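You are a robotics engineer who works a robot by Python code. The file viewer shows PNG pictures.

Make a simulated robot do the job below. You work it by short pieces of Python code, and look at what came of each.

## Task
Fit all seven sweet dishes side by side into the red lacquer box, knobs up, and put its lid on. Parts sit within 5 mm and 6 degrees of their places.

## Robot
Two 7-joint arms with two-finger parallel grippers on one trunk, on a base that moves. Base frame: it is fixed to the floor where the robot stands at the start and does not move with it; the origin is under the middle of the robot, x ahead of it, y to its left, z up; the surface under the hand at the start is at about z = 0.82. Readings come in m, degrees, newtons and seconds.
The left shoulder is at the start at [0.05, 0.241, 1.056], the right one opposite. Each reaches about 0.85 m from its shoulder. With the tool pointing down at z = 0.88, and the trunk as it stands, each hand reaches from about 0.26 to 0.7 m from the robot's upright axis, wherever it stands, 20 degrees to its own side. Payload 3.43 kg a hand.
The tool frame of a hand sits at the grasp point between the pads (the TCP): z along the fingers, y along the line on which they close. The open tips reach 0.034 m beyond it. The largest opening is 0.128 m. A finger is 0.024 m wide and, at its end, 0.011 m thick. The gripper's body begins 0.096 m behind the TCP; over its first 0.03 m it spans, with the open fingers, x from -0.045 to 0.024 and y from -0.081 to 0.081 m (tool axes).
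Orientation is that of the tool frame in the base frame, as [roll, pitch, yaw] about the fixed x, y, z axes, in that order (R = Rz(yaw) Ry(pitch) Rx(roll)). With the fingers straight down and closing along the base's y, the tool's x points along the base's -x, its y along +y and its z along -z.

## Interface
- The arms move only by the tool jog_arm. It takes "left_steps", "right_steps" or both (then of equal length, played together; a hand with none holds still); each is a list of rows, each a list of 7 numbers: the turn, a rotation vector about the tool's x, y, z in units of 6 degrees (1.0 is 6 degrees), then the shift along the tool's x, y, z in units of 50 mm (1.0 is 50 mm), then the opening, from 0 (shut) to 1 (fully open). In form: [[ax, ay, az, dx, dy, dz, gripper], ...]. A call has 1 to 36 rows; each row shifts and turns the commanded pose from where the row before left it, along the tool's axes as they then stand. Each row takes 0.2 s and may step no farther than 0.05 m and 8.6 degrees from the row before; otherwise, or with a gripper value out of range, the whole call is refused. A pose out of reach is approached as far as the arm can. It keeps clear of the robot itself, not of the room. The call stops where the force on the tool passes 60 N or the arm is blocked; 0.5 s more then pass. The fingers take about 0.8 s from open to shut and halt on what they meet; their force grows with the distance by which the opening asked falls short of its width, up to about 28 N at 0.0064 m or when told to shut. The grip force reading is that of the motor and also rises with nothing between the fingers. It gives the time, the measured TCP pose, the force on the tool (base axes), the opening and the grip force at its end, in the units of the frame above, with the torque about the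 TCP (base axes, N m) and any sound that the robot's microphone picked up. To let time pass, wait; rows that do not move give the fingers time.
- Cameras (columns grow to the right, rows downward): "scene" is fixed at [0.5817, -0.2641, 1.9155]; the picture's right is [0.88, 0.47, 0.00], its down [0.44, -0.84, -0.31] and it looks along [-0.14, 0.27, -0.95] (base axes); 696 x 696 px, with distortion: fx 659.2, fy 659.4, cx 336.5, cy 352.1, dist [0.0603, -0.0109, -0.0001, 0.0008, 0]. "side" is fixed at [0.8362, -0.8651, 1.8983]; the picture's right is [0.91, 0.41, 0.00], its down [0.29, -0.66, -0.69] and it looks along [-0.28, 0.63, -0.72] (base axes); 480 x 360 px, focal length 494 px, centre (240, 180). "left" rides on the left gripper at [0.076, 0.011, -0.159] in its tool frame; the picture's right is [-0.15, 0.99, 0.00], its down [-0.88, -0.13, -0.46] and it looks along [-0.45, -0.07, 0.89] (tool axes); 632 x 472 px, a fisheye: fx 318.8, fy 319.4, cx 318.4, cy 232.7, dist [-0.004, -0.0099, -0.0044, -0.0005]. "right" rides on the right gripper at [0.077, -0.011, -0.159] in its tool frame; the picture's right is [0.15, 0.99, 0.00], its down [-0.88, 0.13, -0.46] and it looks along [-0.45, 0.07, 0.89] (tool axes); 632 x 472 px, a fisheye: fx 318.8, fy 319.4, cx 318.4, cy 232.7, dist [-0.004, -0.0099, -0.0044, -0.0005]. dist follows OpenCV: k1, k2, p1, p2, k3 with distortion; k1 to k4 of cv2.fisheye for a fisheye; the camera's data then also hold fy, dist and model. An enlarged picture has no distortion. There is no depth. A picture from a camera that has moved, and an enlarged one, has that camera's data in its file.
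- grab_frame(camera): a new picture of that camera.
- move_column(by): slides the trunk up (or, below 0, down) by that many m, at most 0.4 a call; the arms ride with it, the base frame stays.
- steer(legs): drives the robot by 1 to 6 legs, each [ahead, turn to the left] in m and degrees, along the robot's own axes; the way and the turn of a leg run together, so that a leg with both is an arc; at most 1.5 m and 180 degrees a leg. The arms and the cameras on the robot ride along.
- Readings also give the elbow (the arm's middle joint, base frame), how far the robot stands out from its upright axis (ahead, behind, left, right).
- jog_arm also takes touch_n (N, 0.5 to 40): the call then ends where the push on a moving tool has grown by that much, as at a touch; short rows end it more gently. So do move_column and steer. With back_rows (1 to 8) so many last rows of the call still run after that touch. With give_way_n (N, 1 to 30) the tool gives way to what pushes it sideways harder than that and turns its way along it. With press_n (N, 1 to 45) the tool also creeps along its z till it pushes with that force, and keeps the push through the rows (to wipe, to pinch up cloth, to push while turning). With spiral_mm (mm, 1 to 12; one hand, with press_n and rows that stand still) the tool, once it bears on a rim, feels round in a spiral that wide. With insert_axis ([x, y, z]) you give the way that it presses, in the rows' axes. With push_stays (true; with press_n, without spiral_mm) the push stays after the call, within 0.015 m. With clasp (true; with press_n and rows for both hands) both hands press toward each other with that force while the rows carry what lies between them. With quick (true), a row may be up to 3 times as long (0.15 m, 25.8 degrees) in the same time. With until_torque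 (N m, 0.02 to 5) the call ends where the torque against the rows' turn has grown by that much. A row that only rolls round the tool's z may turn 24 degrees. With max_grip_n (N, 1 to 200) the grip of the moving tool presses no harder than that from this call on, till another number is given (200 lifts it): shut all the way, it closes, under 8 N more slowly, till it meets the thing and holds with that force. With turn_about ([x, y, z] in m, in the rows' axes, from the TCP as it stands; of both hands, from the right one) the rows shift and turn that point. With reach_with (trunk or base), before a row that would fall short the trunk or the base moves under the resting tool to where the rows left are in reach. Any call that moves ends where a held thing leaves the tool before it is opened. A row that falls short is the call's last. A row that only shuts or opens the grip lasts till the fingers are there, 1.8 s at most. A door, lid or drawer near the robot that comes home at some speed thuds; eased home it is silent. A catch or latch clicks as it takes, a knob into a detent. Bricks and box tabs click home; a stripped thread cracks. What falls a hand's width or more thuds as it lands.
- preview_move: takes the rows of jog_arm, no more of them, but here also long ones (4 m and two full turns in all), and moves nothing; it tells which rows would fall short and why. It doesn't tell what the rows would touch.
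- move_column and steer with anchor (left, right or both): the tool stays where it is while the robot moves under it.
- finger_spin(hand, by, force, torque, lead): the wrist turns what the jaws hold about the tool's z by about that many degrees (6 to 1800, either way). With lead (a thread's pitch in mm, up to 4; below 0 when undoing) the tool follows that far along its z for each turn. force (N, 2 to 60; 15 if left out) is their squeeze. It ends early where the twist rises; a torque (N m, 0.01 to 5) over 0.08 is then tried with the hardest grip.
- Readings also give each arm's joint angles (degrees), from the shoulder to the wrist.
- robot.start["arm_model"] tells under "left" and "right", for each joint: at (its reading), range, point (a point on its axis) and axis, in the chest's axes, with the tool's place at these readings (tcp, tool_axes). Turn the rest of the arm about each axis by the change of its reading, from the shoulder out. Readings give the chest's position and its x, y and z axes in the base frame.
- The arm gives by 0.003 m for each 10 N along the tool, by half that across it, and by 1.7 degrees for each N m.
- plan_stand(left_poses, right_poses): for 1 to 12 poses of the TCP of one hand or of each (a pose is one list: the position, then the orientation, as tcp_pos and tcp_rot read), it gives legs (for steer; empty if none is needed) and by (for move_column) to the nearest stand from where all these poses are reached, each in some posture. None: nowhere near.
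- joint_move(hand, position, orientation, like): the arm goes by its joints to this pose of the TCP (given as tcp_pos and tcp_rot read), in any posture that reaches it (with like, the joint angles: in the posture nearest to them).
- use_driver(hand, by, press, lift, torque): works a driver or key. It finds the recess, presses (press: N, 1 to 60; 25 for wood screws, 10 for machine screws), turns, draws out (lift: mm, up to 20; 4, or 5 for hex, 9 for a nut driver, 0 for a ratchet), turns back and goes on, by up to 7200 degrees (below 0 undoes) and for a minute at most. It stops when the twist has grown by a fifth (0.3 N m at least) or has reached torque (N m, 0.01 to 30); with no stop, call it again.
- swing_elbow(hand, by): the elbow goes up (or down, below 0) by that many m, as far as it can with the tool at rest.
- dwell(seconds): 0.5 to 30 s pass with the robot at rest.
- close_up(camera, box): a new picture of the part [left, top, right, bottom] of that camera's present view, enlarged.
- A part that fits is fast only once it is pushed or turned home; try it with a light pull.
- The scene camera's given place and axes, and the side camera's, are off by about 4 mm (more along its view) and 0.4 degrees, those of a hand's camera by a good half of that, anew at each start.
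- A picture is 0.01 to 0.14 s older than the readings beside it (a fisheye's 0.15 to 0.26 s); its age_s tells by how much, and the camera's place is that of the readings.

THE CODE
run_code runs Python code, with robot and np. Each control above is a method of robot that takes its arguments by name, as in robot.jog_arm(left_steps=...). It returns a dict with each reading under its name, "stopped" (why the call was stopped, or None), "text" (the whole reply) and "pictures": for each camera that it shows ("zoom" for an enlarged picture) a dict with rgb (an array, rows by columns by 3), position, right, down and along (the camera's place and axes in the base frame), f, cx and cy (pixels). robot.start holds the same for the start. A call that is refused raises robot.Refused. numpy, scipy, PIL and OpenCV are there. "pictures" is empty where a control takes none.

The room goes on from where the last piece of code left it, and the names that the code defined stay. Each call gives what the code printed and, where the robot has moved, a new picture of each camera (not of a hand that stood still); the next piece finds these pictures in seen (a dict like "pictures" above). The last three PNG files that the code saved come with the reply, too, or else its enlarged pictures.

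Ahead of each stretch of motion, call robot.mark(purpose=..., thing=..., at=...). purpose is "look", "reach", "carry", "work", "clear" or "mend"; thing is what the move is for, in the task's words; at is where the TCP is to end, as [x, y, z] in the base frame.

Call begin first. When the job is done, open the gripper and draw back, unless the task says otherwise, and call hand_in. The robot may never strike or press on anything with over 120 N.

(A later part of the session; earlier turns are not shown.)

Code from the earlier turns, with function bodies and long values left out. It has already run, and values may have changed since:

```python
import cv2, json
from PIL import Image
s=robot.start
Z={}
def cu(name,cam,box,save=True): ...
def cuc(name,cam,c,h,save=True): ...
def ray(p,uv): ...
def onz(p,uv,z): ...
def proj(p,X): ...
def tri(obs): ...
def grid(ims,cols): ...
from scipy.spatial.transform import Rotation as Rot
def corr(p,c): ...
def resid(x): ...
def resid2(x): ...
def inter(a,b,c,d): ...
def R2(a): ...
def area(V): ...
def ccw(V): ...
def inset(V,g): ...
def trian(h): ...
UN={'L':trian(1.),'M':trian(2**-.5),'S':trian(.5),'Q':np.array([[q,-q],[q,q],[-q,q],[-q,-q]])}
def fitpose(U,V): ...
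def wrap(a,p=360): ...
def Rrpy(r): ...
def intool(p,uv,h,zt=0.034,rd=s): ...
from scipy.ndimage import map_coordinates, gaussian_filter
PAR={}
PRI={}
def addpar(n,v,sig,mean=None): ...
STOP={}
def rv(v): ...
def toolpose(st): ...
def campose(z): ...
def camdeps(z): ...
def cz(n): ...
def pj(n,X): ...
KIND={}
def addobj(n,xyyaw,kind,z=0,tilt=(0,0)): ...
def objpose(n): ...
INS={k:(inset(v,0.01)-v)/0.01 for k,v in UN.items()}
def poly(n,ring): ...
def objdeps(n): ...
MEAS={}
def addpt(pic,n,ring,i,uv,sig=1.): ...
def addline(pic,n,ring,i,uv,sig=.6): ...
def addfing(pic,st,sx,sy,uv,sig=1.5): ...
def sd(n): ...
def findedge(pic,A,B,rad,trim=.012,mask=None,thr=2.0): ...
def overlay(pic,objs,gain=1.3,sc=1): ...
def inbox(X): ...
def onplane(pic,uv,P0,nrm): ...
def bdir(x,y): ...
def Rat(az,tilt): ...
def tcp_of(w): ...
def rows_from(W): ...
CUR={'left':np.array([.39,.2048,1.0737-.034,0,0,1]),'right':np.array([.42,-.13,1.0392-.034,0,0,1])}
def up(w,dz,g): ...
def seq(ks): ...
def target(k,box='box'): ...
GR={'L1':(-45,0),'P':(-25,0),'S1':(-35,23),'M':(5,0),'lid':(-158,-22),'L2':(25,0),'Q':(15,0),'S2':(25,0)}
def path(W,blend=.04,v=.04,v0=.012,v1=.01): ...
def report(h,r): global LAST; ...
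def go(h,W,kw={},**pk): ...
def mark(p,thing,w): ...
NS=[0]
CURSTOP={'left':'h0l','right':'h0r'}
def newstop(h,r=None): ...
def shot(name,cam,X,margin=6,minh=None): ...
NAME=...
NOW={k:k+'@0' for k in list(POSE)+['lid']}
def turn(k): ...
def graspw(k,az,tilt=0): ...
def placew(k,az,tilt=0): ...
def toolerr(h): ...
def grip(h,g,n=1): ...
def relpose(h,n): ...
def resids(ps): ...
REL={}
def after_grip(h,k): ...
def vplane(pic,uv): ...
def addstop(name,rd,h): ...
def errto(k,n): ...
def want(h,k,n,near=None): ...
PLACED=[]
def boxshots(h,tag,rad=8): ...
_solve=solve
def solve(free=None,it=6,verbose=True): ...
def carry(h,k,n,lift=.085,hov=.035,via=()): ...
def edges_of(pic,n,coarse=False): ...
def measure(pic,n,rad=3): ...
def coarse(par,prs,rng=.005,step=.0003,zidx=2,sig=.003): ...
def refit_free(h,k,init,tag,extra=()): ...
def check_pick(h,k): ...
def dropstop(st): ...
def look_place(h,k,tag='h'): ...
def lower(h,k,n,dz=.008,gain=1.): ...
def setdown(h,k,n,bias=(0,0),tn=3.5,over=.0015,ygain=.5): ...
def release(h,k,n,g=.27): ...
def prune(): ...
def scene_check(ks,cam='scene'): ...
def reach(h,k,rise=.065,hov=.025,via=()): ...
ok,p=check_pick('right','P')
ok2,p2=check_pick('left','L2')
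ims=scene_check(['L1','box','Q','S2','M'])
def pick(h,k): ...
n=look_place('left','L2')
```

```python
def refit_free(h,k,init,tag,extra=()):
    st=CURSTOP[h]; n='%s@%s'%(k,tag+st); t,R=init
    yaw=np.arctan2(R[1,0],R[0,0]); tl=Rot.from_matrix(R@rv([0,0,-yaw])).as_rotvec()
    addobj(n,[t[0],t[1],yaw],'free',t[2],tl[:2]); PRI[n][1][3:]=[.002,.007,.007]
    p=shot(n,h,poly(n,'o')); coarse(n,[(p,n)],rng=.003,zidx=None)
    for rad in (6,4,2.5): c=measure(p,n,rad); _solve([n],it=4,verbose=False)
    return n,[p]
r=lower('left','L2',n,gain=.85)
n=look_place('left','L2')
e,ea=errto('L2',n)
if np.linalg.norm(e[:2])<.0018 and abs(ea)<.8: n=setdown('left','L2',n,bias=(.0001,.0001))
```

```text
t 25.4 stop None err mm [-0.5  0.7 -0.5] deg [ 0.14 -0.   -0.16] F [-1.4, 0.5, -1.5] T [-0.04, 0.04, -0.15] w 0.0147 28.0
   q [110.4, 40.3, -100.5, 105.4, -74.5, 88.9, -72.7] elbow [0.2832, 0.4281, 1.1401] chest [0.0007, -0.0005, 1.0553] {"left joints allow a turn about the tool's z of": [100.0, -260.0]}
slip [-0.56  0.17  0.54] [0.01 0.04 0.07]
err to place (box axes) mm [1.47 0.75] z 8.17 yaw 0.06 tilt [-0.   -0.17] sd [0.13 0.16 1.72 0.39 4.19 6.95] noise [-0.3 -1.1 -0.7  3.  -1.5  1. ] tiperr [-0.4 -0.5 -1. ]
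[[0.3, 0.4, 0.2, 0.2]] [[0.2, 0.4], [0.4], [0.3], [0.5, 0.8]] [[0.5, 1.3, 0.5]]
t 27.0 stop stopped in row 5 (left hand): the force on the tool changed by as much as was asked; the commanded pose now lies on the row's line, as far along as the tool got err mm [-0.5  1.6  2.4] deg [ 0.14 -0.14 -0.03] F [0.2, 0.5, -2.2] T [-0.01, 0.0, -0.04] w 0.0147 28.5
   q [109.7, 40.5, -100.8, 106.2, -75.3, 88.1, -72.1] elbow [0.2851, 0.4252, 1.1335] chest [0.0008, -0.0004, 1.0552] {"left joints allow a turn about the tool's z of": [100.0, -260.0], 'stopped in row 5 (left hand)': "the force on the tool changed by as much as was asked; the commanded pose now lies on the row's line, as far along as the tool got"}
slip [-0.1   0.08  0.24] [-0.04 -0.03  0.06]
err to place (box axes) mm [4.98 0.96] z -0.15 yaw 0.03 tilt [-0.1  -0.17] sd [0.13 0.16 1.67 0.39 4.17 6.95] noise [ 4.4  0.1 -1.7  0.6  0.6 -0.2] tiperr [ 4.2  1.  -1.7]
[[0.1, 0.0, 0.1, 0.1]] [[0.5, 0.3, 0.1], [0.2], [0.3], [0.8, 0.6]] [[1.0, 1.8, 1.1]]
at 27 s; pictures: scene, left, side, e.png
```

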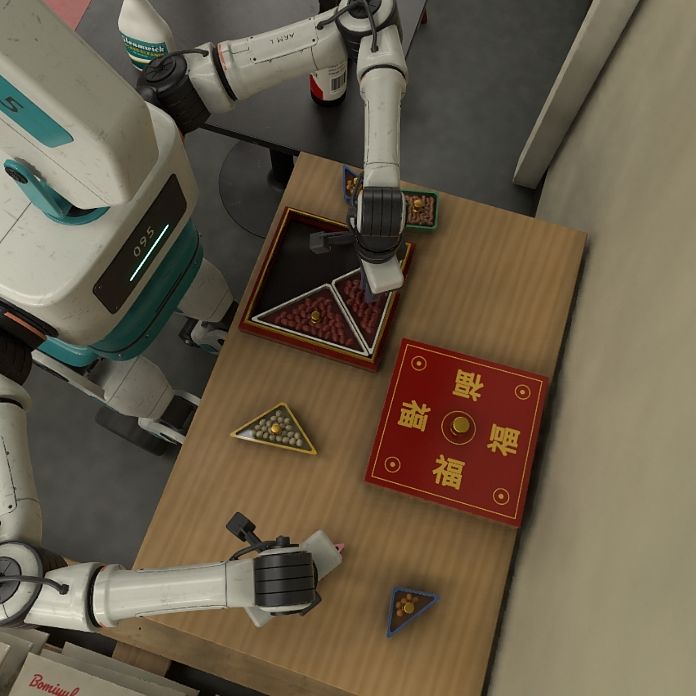

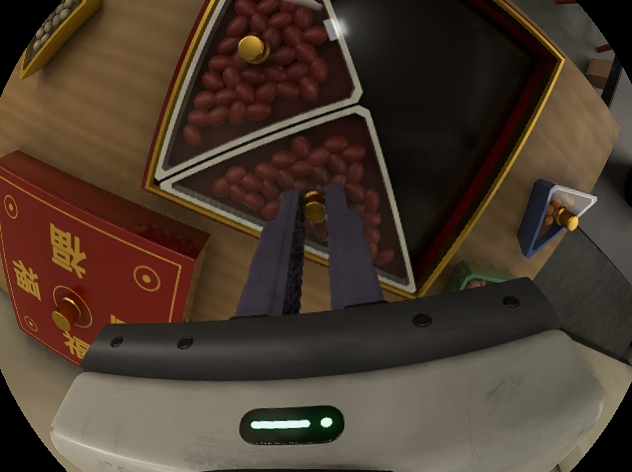

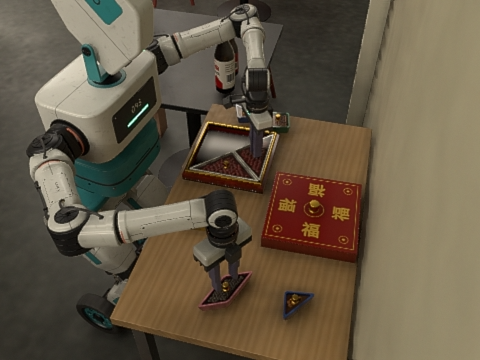

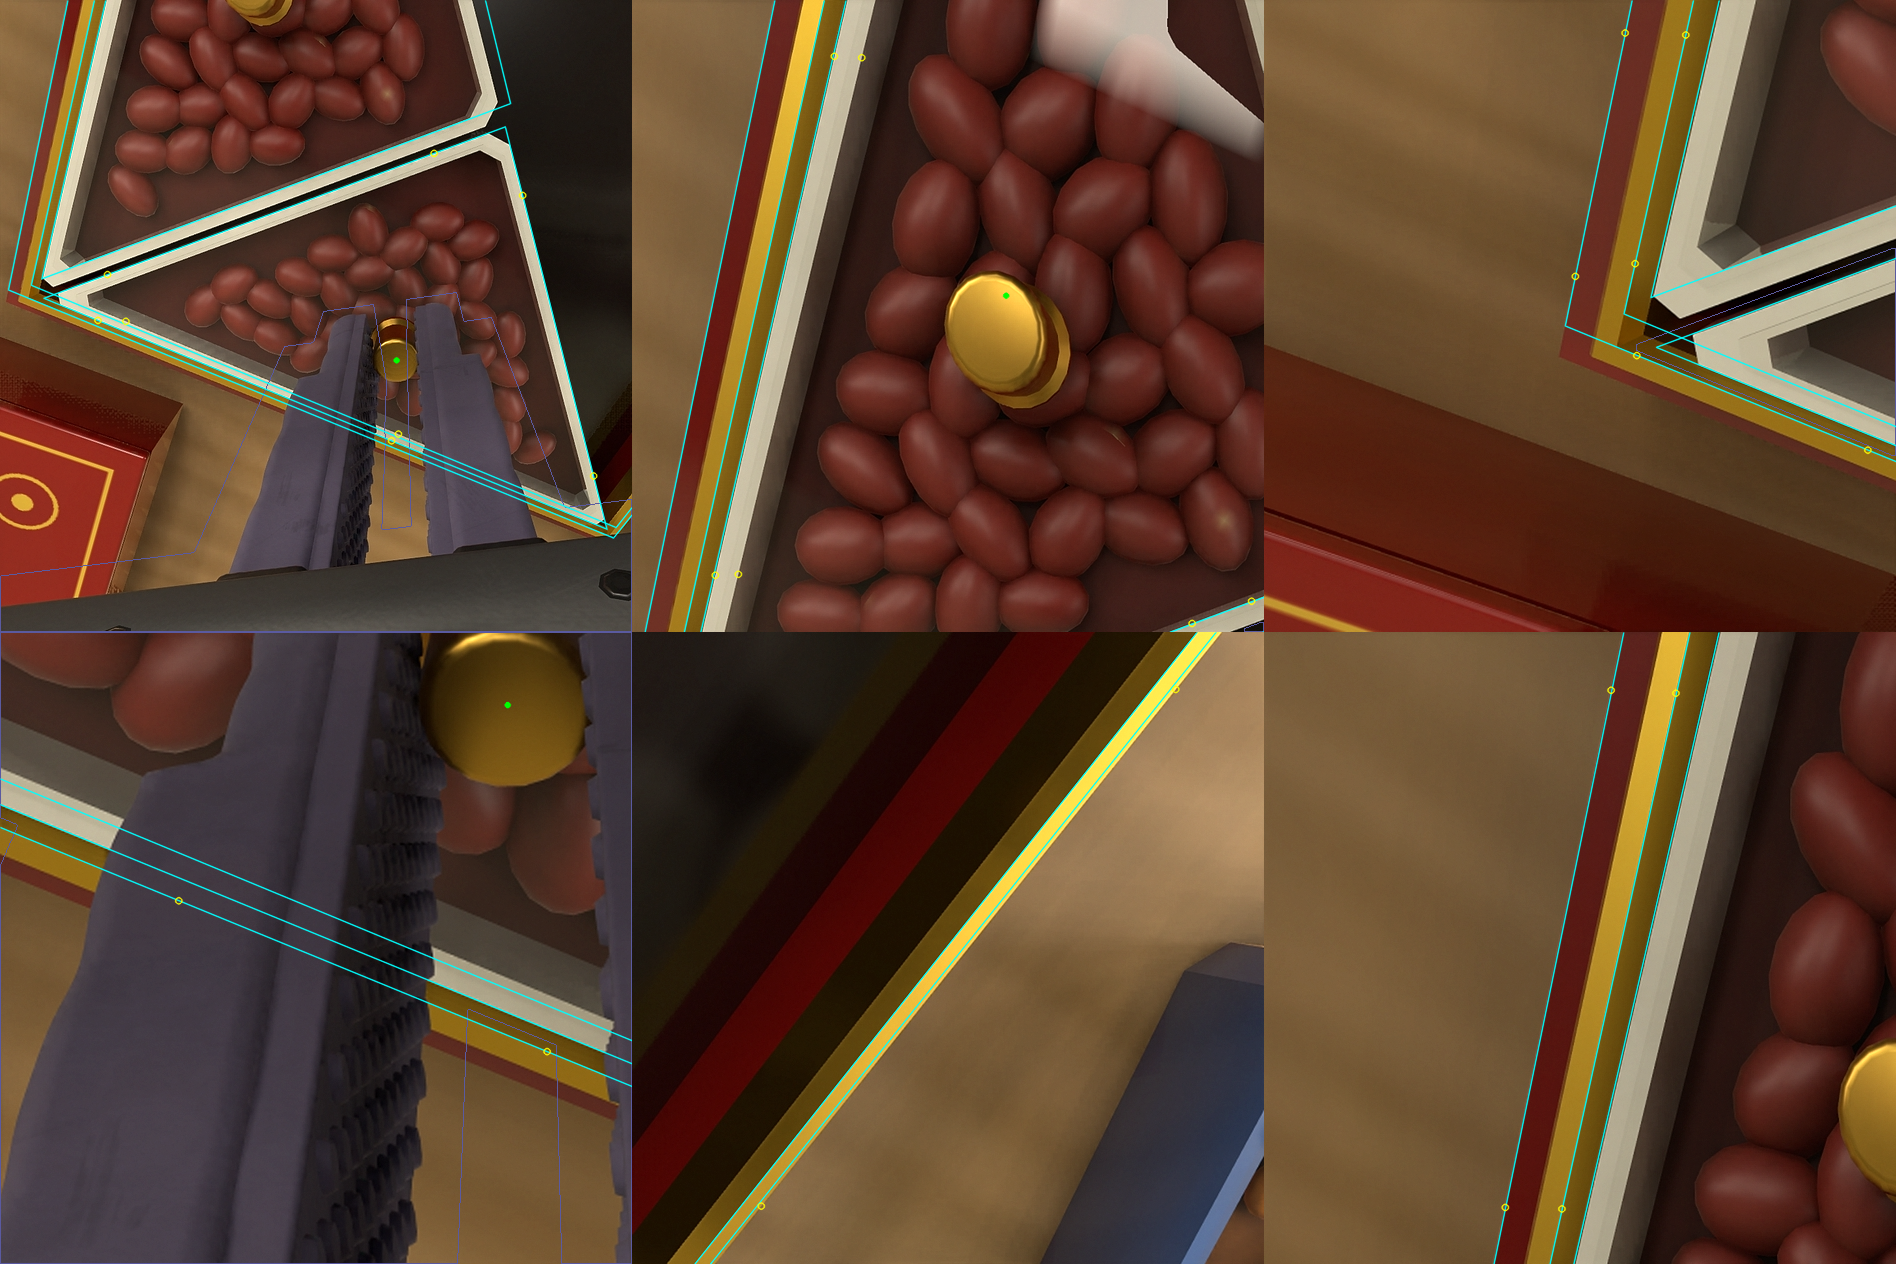

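```python
def coarse(par,prs,rng=.0042,step=.0003,zidx=2,sig=.0016):
    ax=np.arange(-rng,rng+1e-9,step); idx=[0,1]+([zidx] if zidx is not None else [])
    G=np.stack(np.meshgrid(*[ax]*len(idx),indexing='ij'),-1).reshape(-1,len(idx)); sc=-.15*((G/sig)**2).sum(1)
    for pic,n in prs:
        z=Z[pic]
        if 'sm' not in z: z['sm']=gaussian_filter(np.sqrt(z['rgb'].astype(np.float32)+8)*16,(.8,.8,0))
        H_,W_=z['rgb'].shape[:2]
        for ring,i,A,B,out,t,sl in edges_of(pic,n,True):
            X=np.linspace(A+t*.008,B-t*.008,80); P=pj(pic,X); ok=(P[:,0]>8)&(P[:,0]<W_-8)&(P[:,1]>8)&(P[:,1]<H_-8); X,P=X[ok],P[ok]
            if len(P) and 'mask' in z: ok=z['mask'][P[:,1].astype(int),P[:,0].astype(int)]==0; X,P=X[ok],P[ok]
            if len(P)<6: continue
            tt=(P[-1]-P[0])/np.linalg.norm(P[-1]-P[0]); nn=np.array([-tt[1],tt[0]]); Xm=X.mean(0)
            if (pj(pic,Xm+.001*out)-pj(pic,Xm))[0]@nn<0: nn=-nn
            o=np.arange(-70,70.1,.5); Q=P[:,None]+o[None,:,None]*nn
            I=np.stack([map_coordinates(z['sm'][...,c],[Q[...,1],Q[...,0]],order=1,mode='nearest') for c in range(3)],-1).mean(0)
            gr=np.gradient(I,.5,axis=0); mg=np.linalg.norm(gr,axis=1); ch={'S':2,'Q':1}.get(n[0],0)
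            if ring=='i': mg*=gr[:,ch]>0
            elif ring=='o' and KIND.get(n)=='box': mg*=gr[:,ch]<0
            elif ring in('red','gc'): mg*=gr[:,1]>0
            pr=gaussian_filter(mg,2.); pr=pr/(pr+6)
            J=(pj(pic,Xm+np.eye(3)*.001)-pj(pic,Xm))@nn/.001*(-1 if par in STOP else 1)
            sc+=np.interp(G@J[:len(idx)],o,pr)
    d=G[sc.argmax()]; PAR[par][idx]+=d; return d
def boxshots(h,tag,rad=8):
    ps=[]; V=poly(NOW['box'],'gi'); z0=dict(s['pictures'][h]); z0.update(cam=h[0],stop=CURSTOP[h]); Z['_']=z0
    pts=np.array([V[i]+(V[(i+1)%4]-V[i])*u for u in (0,.5) for i in range(4)]); uv=proj(cz('_'),pts)
    for i,(X,u) in enumerate(zip(pts,uv)):
        if 8<u[1]<300 and np.hypot(u[0]-318,u[1]-233)<255: ps.append(shot('%sb%d'%(tag,i),h,X,minh=42))
    return ps
def nbshots(h,st):
    pn=[]; z0=dict(s['pictures'][h]); z0.update(cam=h[0],stop=st)
    for o in PLACED:
        V=poly(NOW[o],'o'); X=np.concatenate([np.linspace(V[i-1],V[i],8) for i in range(len(V))])
        Z['_']=z0; u=proj(cz('_'),X); ok=(u[:,1]>5)&(u[:,1]<300)&(np.hypot(u[:,0]-318,u[:,1]-233)<225)
        if ok.sum()>8: pn.append((shot(st+o,h,X[ok],minh=45),NOW[o]))
    return pn
def look_place(h,k,tag='h'):
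    st=newstop(h); t,R=toolpose(st)
    pb=boxshots(h,st); pn=nbshots(h,st)
    to,Ro=t+R@REL[h][0],R@REL[h][1]; V=(UN[k[0]]*PAR['shape'][0])@Ro[:,:2].T+to
    Vb=(UN[k[0]]*PAR['shape'][0]+INS[k[0]]*.004)@Ro[:,:2].T+to-[0,0,.026]
    fr=np.clip((to[2]-PAR['bdim'][4])/.026,0,1); hull=np.r_[V,V+(Vb-V)*fr]
    prs=[(p,NOW['box']) for p in pb]+pn
    for p,_ in prs:
        m=np.zeros_like(Z[p]['mask']); cv2.fillConvexPoly(m,cv2.convexHull(np.clip(pj(p,hull),-3e4,3e4).astype(np.int32)),1); Z[p]['mask']|=cv2.dilate(m,np.ones((7,7),np.uint8))
    coarse(st,prs)
    for rad in (4,3):
        for p,o in prs: measure(p,o,rad)
        _solve([st],it=4,verbose=False)
    sds=(sd(st)[:3]*1000).round(2); t,R=toolpose(st)
    n='%s@%s'%(k,tag+st); to,Ro=t+R@REL[h][0],R@REL[h][1]
    yaw=np.arctan2(Ro[1,0],Ro[0,0]); tl=Rot.from_matrix(Ro@rv([0,0,-yaw])).as_rotvec()
    addobj(n,[to[0],to[1],yaw],'free',to[2],tl[:2]); PRI[n][1][:]=[.002,.002,.02,.001,.005,.005]
    ps=[shot(n,h,poly(n,'o'))]
    for rad in (3,2): measure(ps[0],n,rad); _solve([n],it=4,verbose=False)
    d=Rot.from_matrix(relpose(h,n)[1]@REL[h][1].T).as_rotvec(); print('slip',((relpose(h,n)[0]-REL[h][0])*1000).round(2),np.degrees(d).round(2)); REL[h]=relpose(h,n)
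    e,ea=errto(k,n); print('err to place (box axes) mm',(R2(-PAR[NOW['box']][2])@e[:2]*1000).round(2),'z',(e[2]*1000).round(2),'yaw',round(ea,2),'tilt',np.degrees(PAR[n][4:]).round(2),'sd',sds,'noise',(PAR[st]*1000).round(1),'tiperr',(toolerr(h)[0]*1000).round(1))
    print(resids(ps),resids(pb),resids([a for a,_ in pn]))
    ims=[overlay(p,[n,NOW['box']]+[NOW[o] for o in PLACED]) for p in (ps+[a for a,_ in pn][:3]+pb)[:6]]
    Image.fromarray(grid(ims,3)).save('e.png')
    return n
dropstop(CURSTOP['left'])
n=look_place('left','L2')
```

```text
slip [-0. -0.  0.] [-0.01 -0.01 -0.  ]
err to place (box axes) mm [0.23 0.91] z -0.1 yaw 0.04 tilt [-0.02 -0.21] sd [0.09 0.07 0.06] noise [-0.3 -0.8 -1.3  1.7 -0.1 -0.2] tiperr [-0.5  0.2 -0.9]
[[0.1, 0.0, 0.1, 0.1]] [[0.1, 0.3, 0.2, 0.4], [0.1], [0.0, 0.0], [0.1], [0.5, 0.5]] [[0.7, 0.1, 1.2, 0.6]]
at 27 s; pictures: e.png
```

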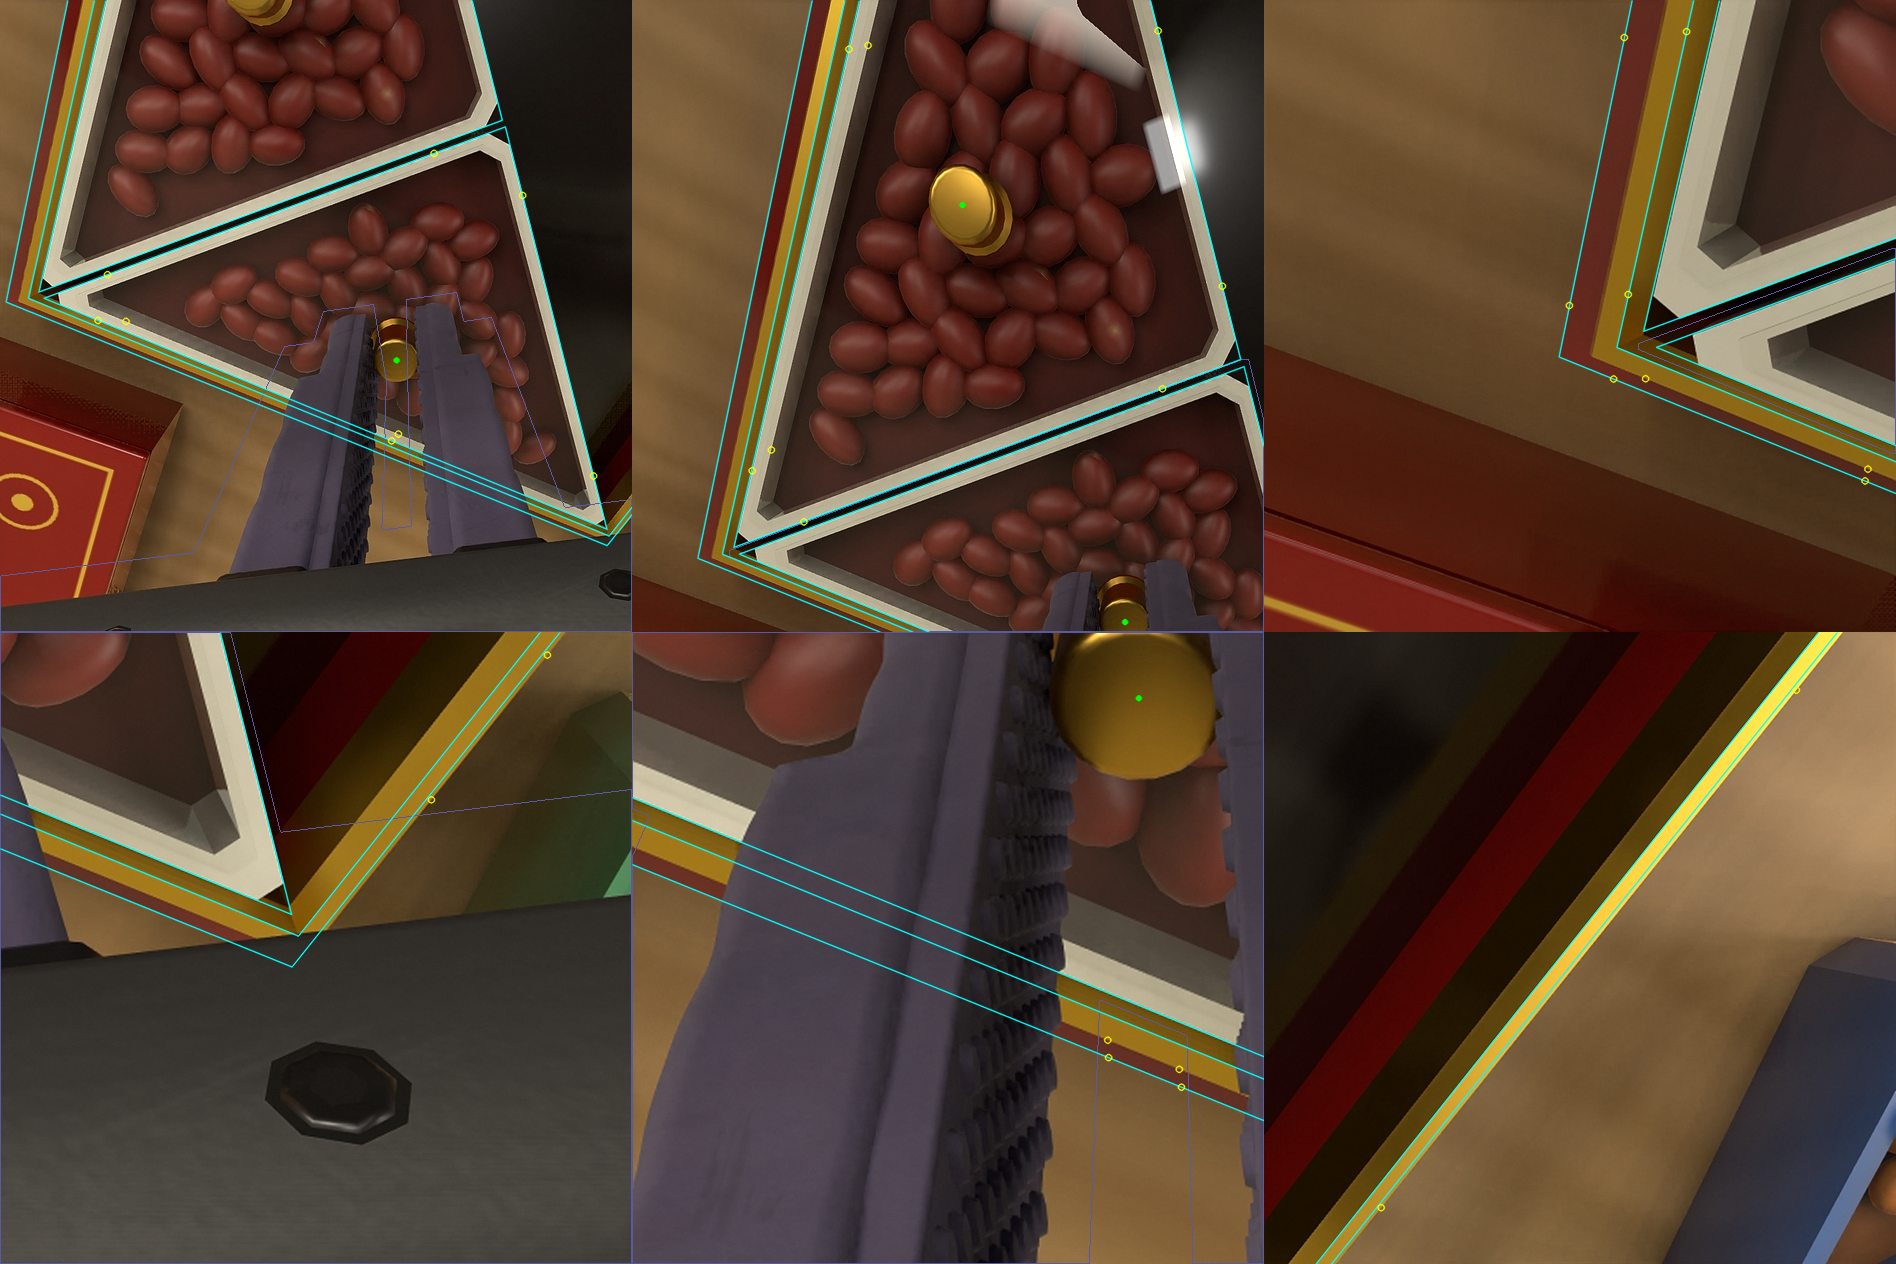

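```python
def release(h,k,n,g=.25):
    mark('clear',NAME[k],up(CUR[h],.04,g)); st0=CURSTOP[h]
    r=grip(h,g); st=newstop(h); PAR[st][:3]=toolpose(st0)[0]-STOP[st][0]
    m=k+'@in'; addobj(m,PAR[n][:3],'box'); NOW[k]=m
    pb=boxshots(h,st); pn=nbshots(h,st); p=shot(m+st,h,poly(m,'o')); prs=[(q,NOW['box']) for q in pb]+pn
    coarse(st,prs,rng=.0021)
    for rad in (4,3):
        for q,o in prs: measure(q,o,rad)
        _solve([st],it=4,verbose=False)
    coarse(m,[(p,m)],rng=.0021,zidx=None)
    for rad in (4,2.5): measure(p,m,rad); _solve([m],it=4,verbose=False)
    PLACED.append(k); e,ea=errto(k,m); print('released',k,(R2(-PAR[NOW['box']][2])@e[:2]*1000).round(2),round(ea,2),resids([p]),resids([q for q,_ in prs]))
release('left','L2',n); prune(); solve(it=2)
scene_check(['Q'])
r=go('left',[up(CUR['left'],.04,.28)],v0=.014,v1=.014)
r=robot.swing_elbow(hand='left',by=.075); report('left',r)
```

```text
t 28.2 stop None err mm [-0.5  1.6  0.8] deg [ 0.14 -0.14 -0.03] F [-0.1, -1.2, 0.3] T [-0.02, -0.05, 0.01] w 0.0321 0.1
   q [109.6, 40.5, -100.8, 106.2, -75.4, 88.1, -72.1] elbow [0.2868, 0.4253, 1.1339] chest [0.0007, -0.0005, 1.0553] {'left_mean force': [-0.12, 0.23, -0.71], 'right_mean force': [-0.01, -0.19, 0.01], "left joints allow a turn about the tool's z of": [100.0, -260.0]}
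released L2 [0.31 0.84] 0.05 [[0.1, 0.0, 0.1, 0.1]] [[0.1, 0.3, 0.1, 0.3], [0.3], [0.1, 0.0], [0.3], [0.4, 0.4], [0.6, 0.0, 1.1, 0.4]]
n 746 med 0.16 >3: 2
Q [[0.1]]; 
t 29.2 stop None err mm [-0.2  0.6 -0.5] deg [ 0.14 -0.14 -0.03] F [-0.2, -0.2, -0.6] T [-0.02, 0.03, 0.02] w 0.0353 0.0
   q [112.8, 40.0, -97.9, 104.0, -71.7, 92.7, -73.0] elbow [0.2813, 0.4227, 1.1514] chest [0.0007, -0.0005, 1.0552] {"left joints allow a turn about the tool's z of": [100.0, -260.0]}
t 30.5 stop None err mm [-0.3  0.7 -1. ] deg [ 0.14 -0.14 -0.03] F [-0.6, 0.5, -0.2] T [-0.02, 0.0, 0.02] w 0.0353 0.1
   q [131.3, 34.6, -122.0, 104.0, -58.9, 78.0, -79.8] elbow [0.257, 0.4022, 1.2223] chest [0.0007, -0.0006, 1.0549] {}
at 30 s; pictures: scene, left, side, 173_zoom.png, 174_zoom.png, 175_zoom.png
```

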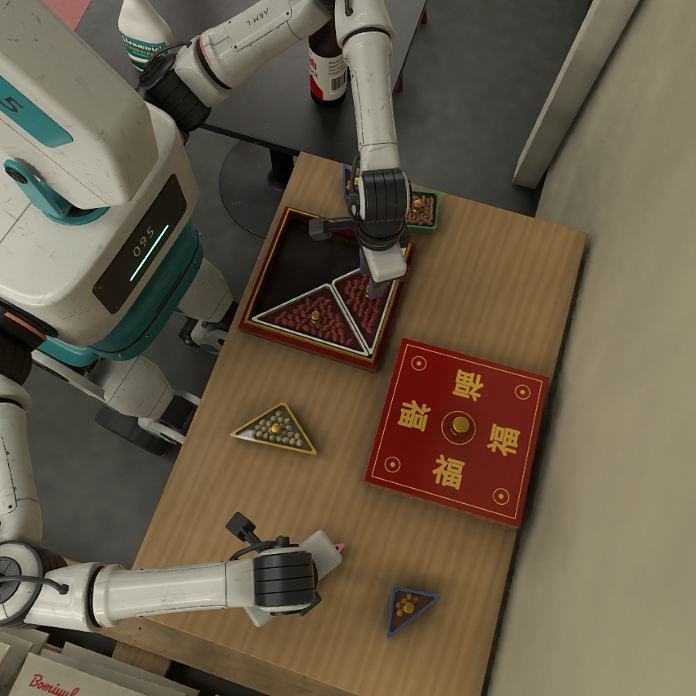

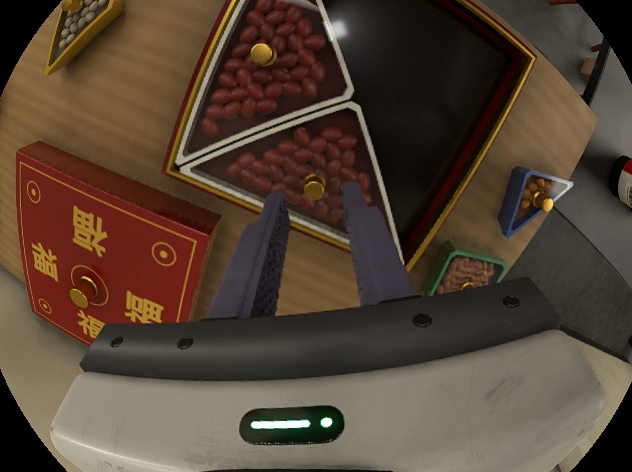

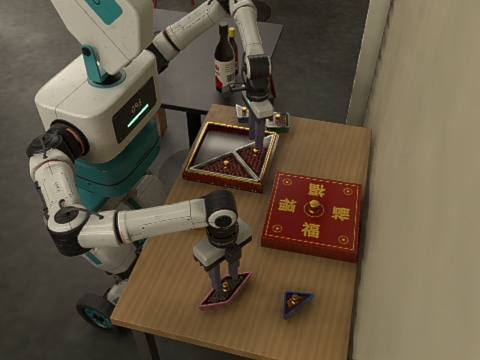

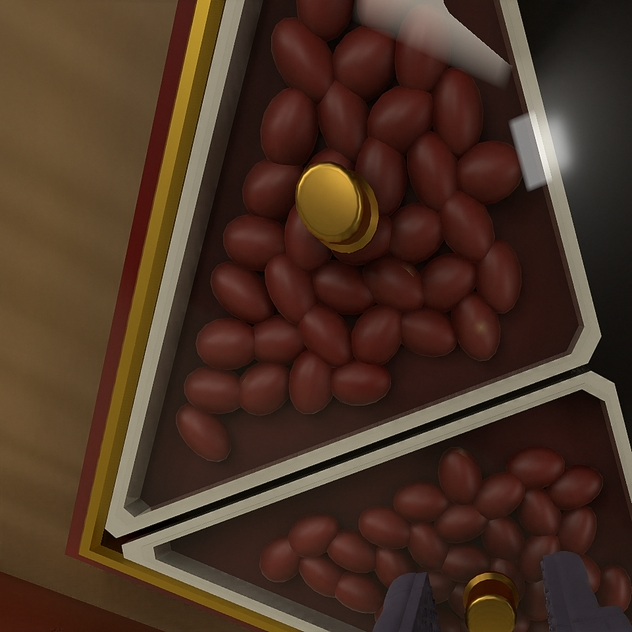

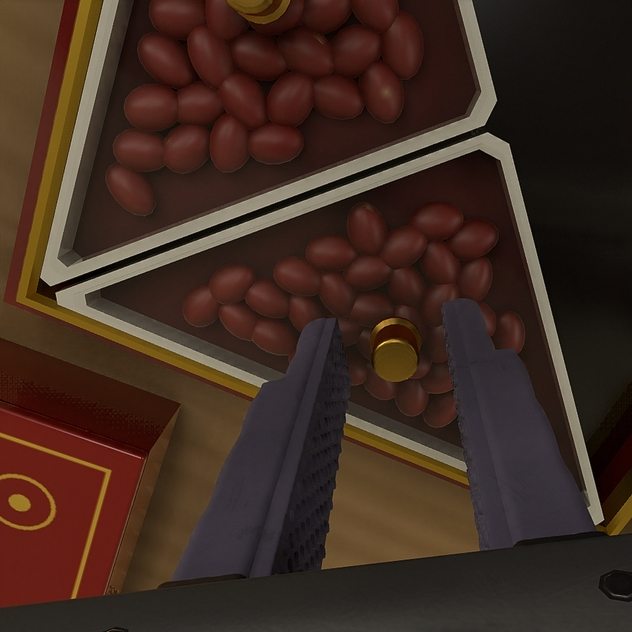

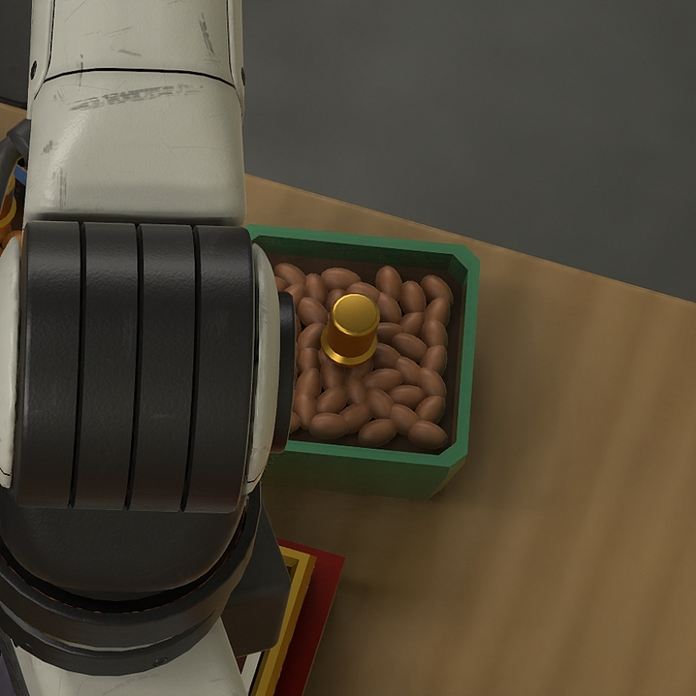

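```python
GR['Q']=(20,0)
g=graspw('Q',*GR['Q']); mark('reach',NAME['Q'],g)
r=go('left',[up(g,.048,.32),up(g,.025,.32)],blend=.035)
ok,p=check_pick('left','Q')
Image.fromarray(overlay(p,[NOW['Q']])).save('e.png')
```

```text
t 32.6 stop None err mm [-1.2 -0.3 -0.9] deg [0.19 0.07 0.2 ] F [0.1, -0.9, 0.8] T [0.01, -0.01, 0.0] w 0.0411 0.2
   q [129.4, 63.6, -123.2, 102.9, -73.4, 89.5, -125.5] elbow [0.1752, 0.5093, 1.1454] chest [0.0007, -0.0005, 1.0557] {"left joints allow a turn about the tool's z of": [40.0, -300.0]}
check Q True edges 5 sides 4 [0.3 0.2 0.3 0.5 0.4] tip err [-1.09 -0.43 -0.85] [0.17 0.11 0.17] noise [-0.41 -0.37 -0.42 -0.32  0.76 -0.5 ]
at 33 s; pictures: scene, left, side, e.png
```

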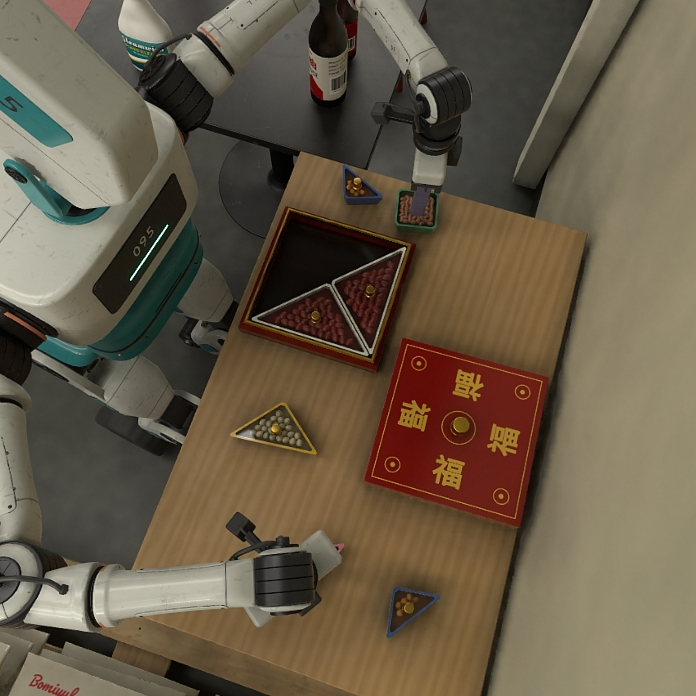

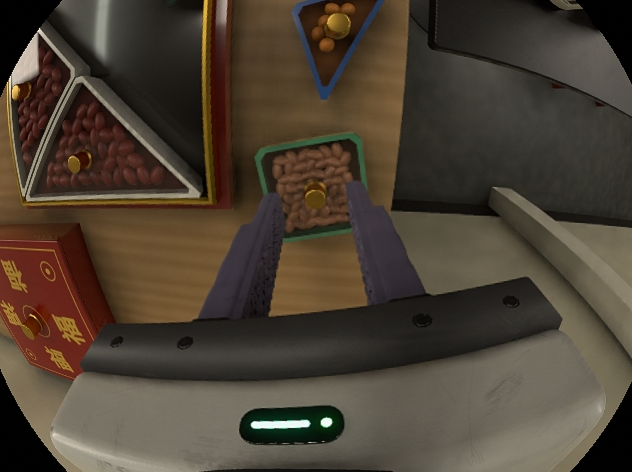

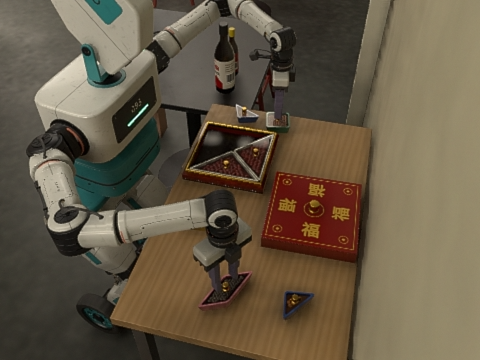

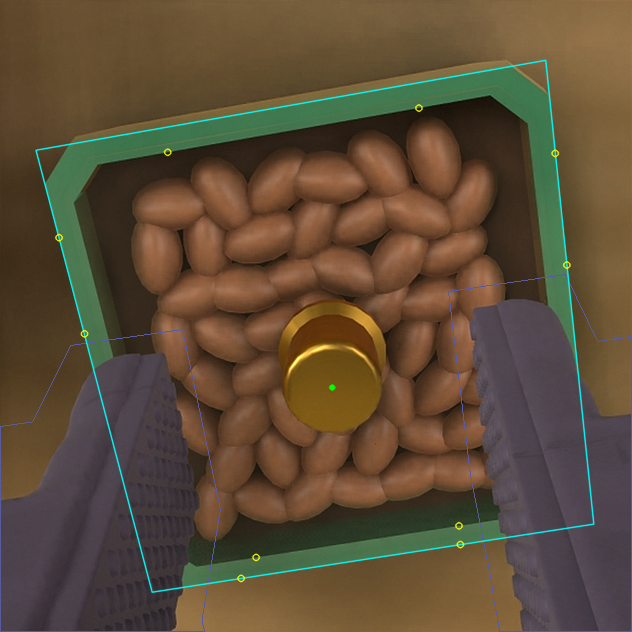

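```python
n=pick('left','Q')
r=carry('left','Q',n,lift=.068)
n=look_place('left','Q')
```

```text
t 34.5 stop None err mm [ 0.  -0.2  0.7] deg [ 0.09  0.03 -0.3 ] F [0.9, 0.2, 0.5] T [0.0, 0.01, -0.04] w 0.0141 27.9
   q [126.6, 64.3, -123.8, 103.8, -75.5, 86.5, -125.9] elbow [0.1764, 0.5108, 1.1377] chest [0.0007, -0.0006, 1.0557] {"left joints allow a turn about the tool's z of": [40.0, -300.0]}
grip [0.435  0.3594 0.8475] yaw chg 0.1 tilt [ 0.01 -0.07] rel [ 0.5 -0.1 39.2] [[0.1, 0.2, 0.1, 0.3, 0.2]]
t 37.0 stop None err mm [-0.7  0.2  0.7] deg [-0.08  0.06  0.02] F [-0.1, -0.1, -2.4] T [-0.02, -0.01, -0.02] w 0.0141 27.8
   q [134.0, 50.8, -117.8, 123.4, -63.4, 82.9, -62.8] elbow [0.207, 0.4687, 1.1912] chest [0.0007, -0.0004, 1.0552] {"left joints allow a turn about the tool's z of": [110.0, -240.0]}
slip [-0.03 -0.07  0.17] [-0.01  0.02 -0.01]
err to place (box axes) mm [-0.47  0.16] z 35.11 yaw 0.22 tilt [0.08 0.01] sd [0.08 0.11 0.07] noise [-0.1 -0.1 -0.1  3.1  1.1 -1.7] tiperr [-0.6  0.1  0.3]
[[0.1, 0.2, 0.0, 0.2, 0.1]] [[0.3, 0.3, 0.1], [0.3, 0.2, 0.3, 0.1], [0.8], [0.5, 0.2], [0.2, 0.1], [0.3, 0.2]] [[0.4, 0.1, 0.1, 0.3], [0.3, 0.3, 0.4]]
at 37 s; pictures: scene, left, side, e.png
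```

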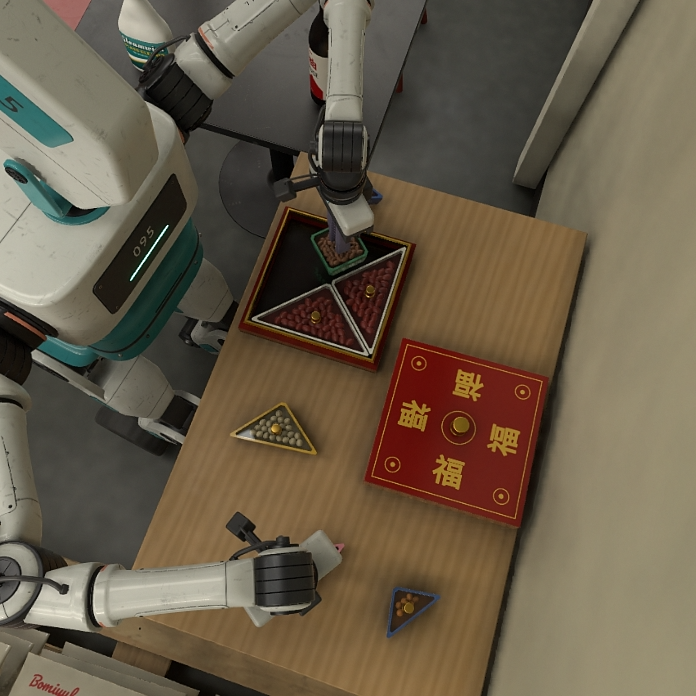

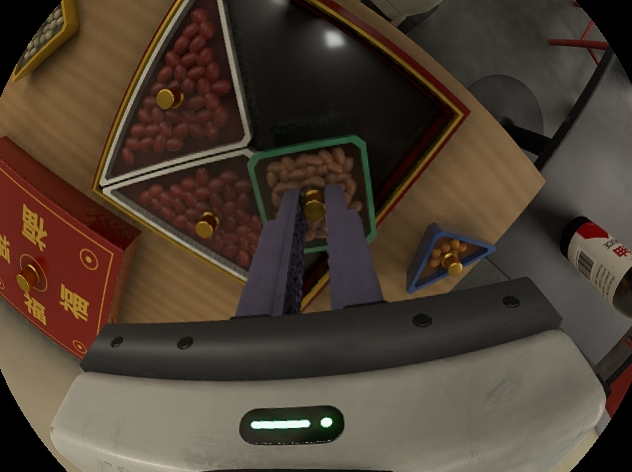

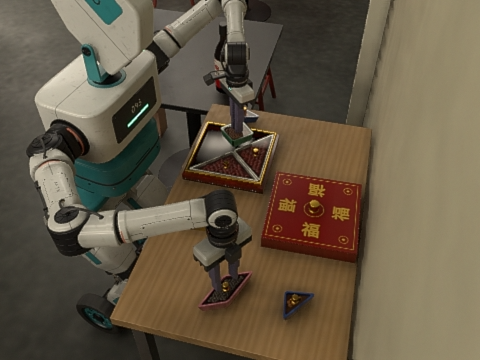

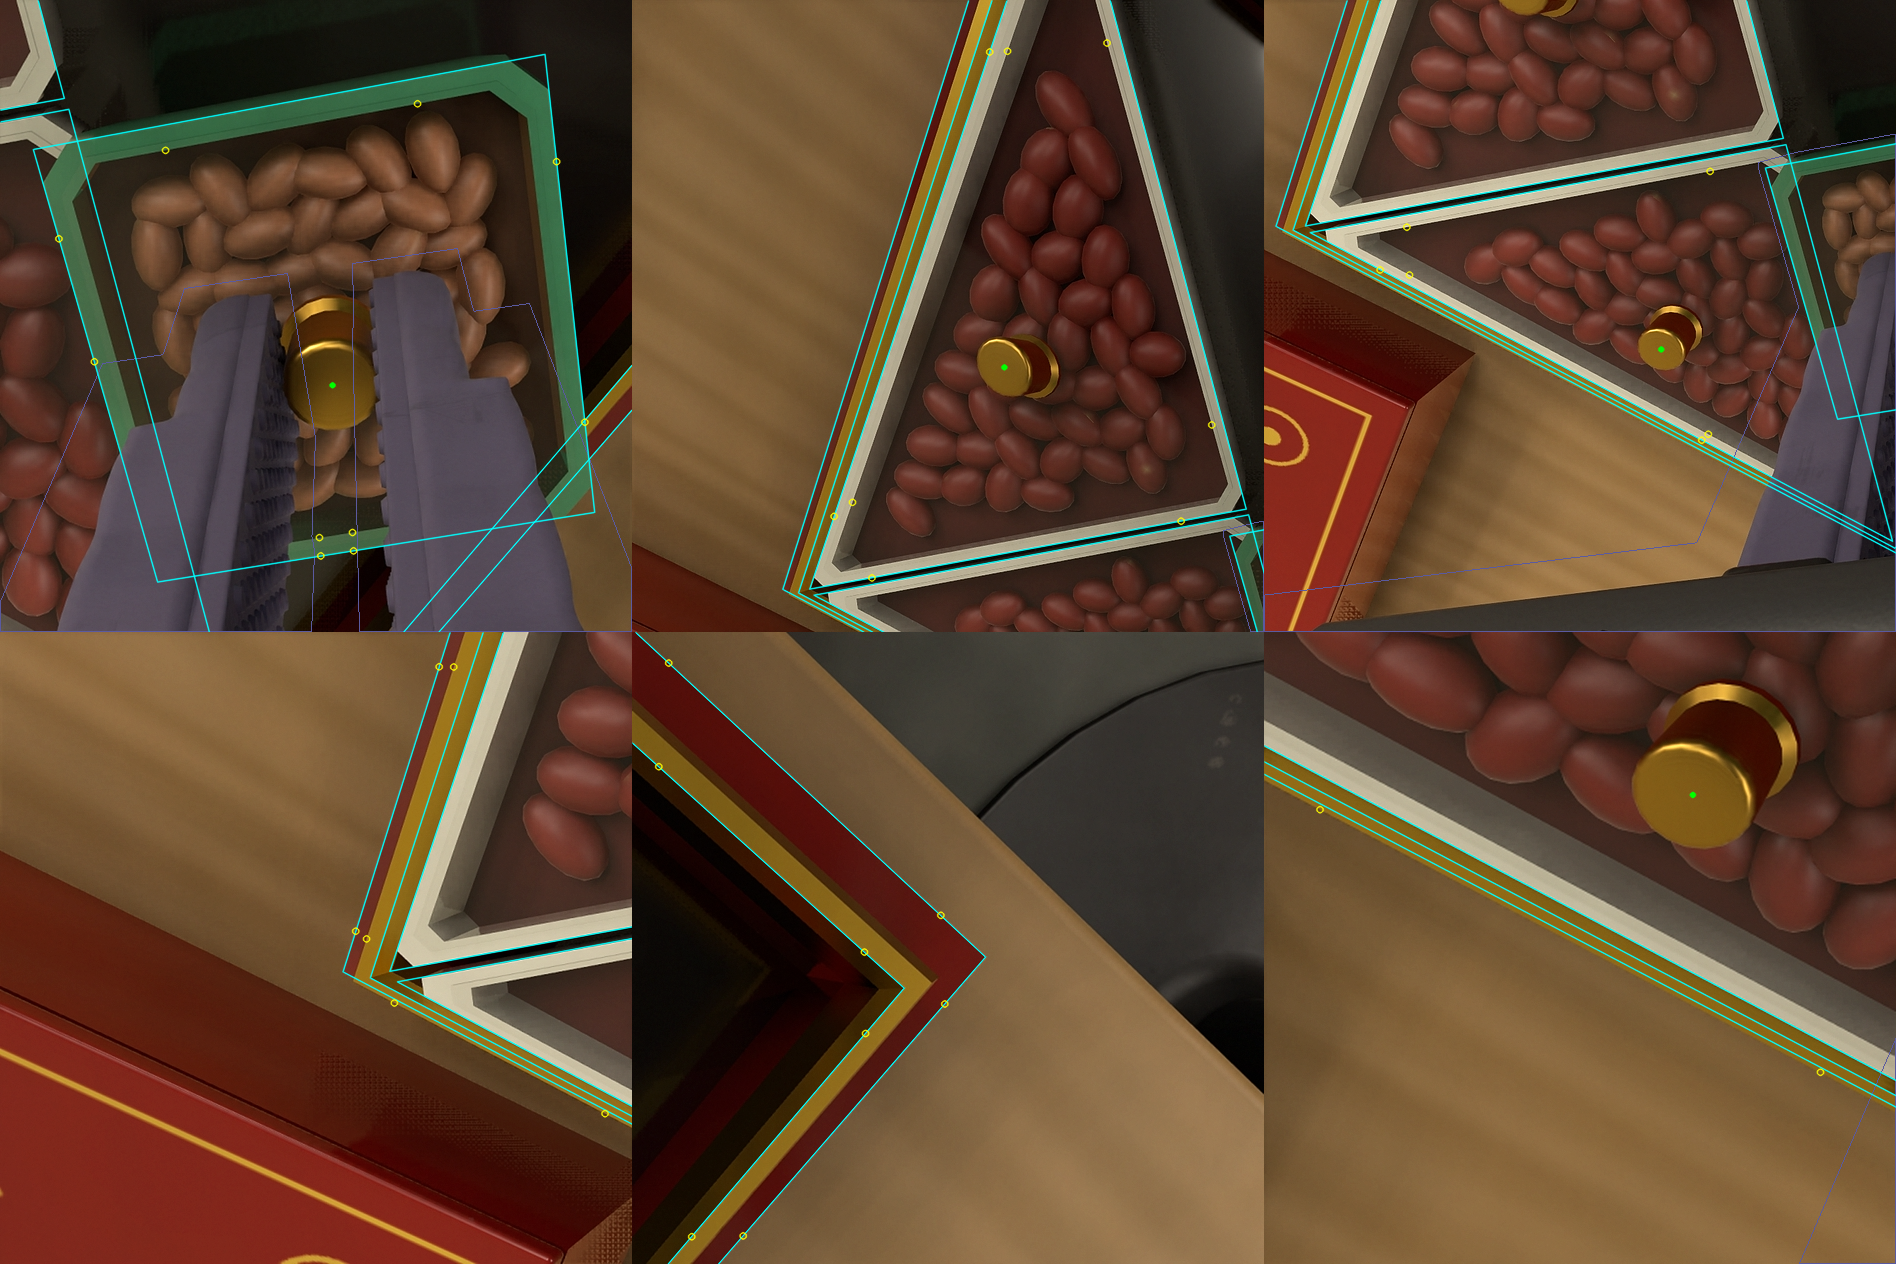

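```python
r=lower('left','Q',n,gain=.5)
n=look_place('left','Q')
e,ea=errto('Q',n)
if np.linalg.norm(e[:2])<.002 and abs(ea)<.8: n=setdown('left','Q',n,bias=(0,.0002),tn=3.)
```

```text
t 38.3 stop None err mm [ 0.7  1.  -1.1] deg [-0.08  0.06  0.24] F [0.3, 0.0, -2.5] T [0.01, -0.01, -0.02] w 0.0141 28.2
   q [131.9, 50.5, -120.9, 125.2, -67.0, 78.9, -61.8] elbow [0.2123, 0.47, 1.1873] chest [0.0008, -0.0005, 1.0552] {"left joints allow a turn about the tool's z of": [110.0, -240.0]}
slip [-0.02  0.01  0.06] [-0.   -0.02 -0.01]
err to place (box axes) mm [0.55 0.63] z 8.45 yaw 0.12 tilt [ 0.04 -0.05] sd [0.07 0.08 0.06] noise [-0.2  0.2  1.4  2.2  0.3 -3.7] tiperr [0.1 0.8 0.8]
[[0.1, 0.2, 0.1, 0.3, 0.1]] [[0.2, 0.1], [0.6, 0.1, 0.2, 0.1], [0.9], [0.4, 0.9], [0.2, 0.1], [0.1]] [[0.2, 0.1, 0.0, 0.5], [0.2, 0.1, 0.1, 0.3]]
t 39.8 stop stopped in row 5 (left hand): the force on the tool changed by as much as was asked; the commanded pose now lies on the row's line, as far along as the tool got err mm [0.5 0.7 2.8] deg [-0.08  0.06  0.3 ] F [0.1, 0.5, 0.1] T [-0.03, -0.05, -0.03] w 0.0141 28.1
   q [131.0, 50.4, -121.2, 125.6, -68.0, 78.1, -61.3] elbow [0.2154, 0.4719, 1.1861] chest [0.0007, -0.0005, 1.0551] {"left joints allow a turn about the tool's z of": [110.0, -240.0], 'stopped in row 5 (left hand)': "the force on the tool changed by as much as was asked; the commanded pose now lies on the row's line, as far along as the tool got"}
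slip [ 0.01  0.   -0.02] [-0.01  0.01 -0.01]
err to place (box axes) mm [-0.02 -0.15] z -0.13 yaw 0.18 tilt [ 0.08 -0.03] sd [0.06 0.07 0.05] noise [-0.1  0.  -0.7  2.8  0.4 -2.9] tiperr [ 0.1  0.4 -0.7]
[[0.1, 0.2, 0.0, 0.3, 0.0]] [[0.0, 0.4], [0.2, 0.1, 0.1, 0.1], [0.8], [0.1, 0.2], [0.0, 0.0]] [[0.1, 0.2, 0.2, 0.6], [0.4, 0.0, 0.2, 0.5]]
at 40 s; pictures: scene, left, side, e.png
```

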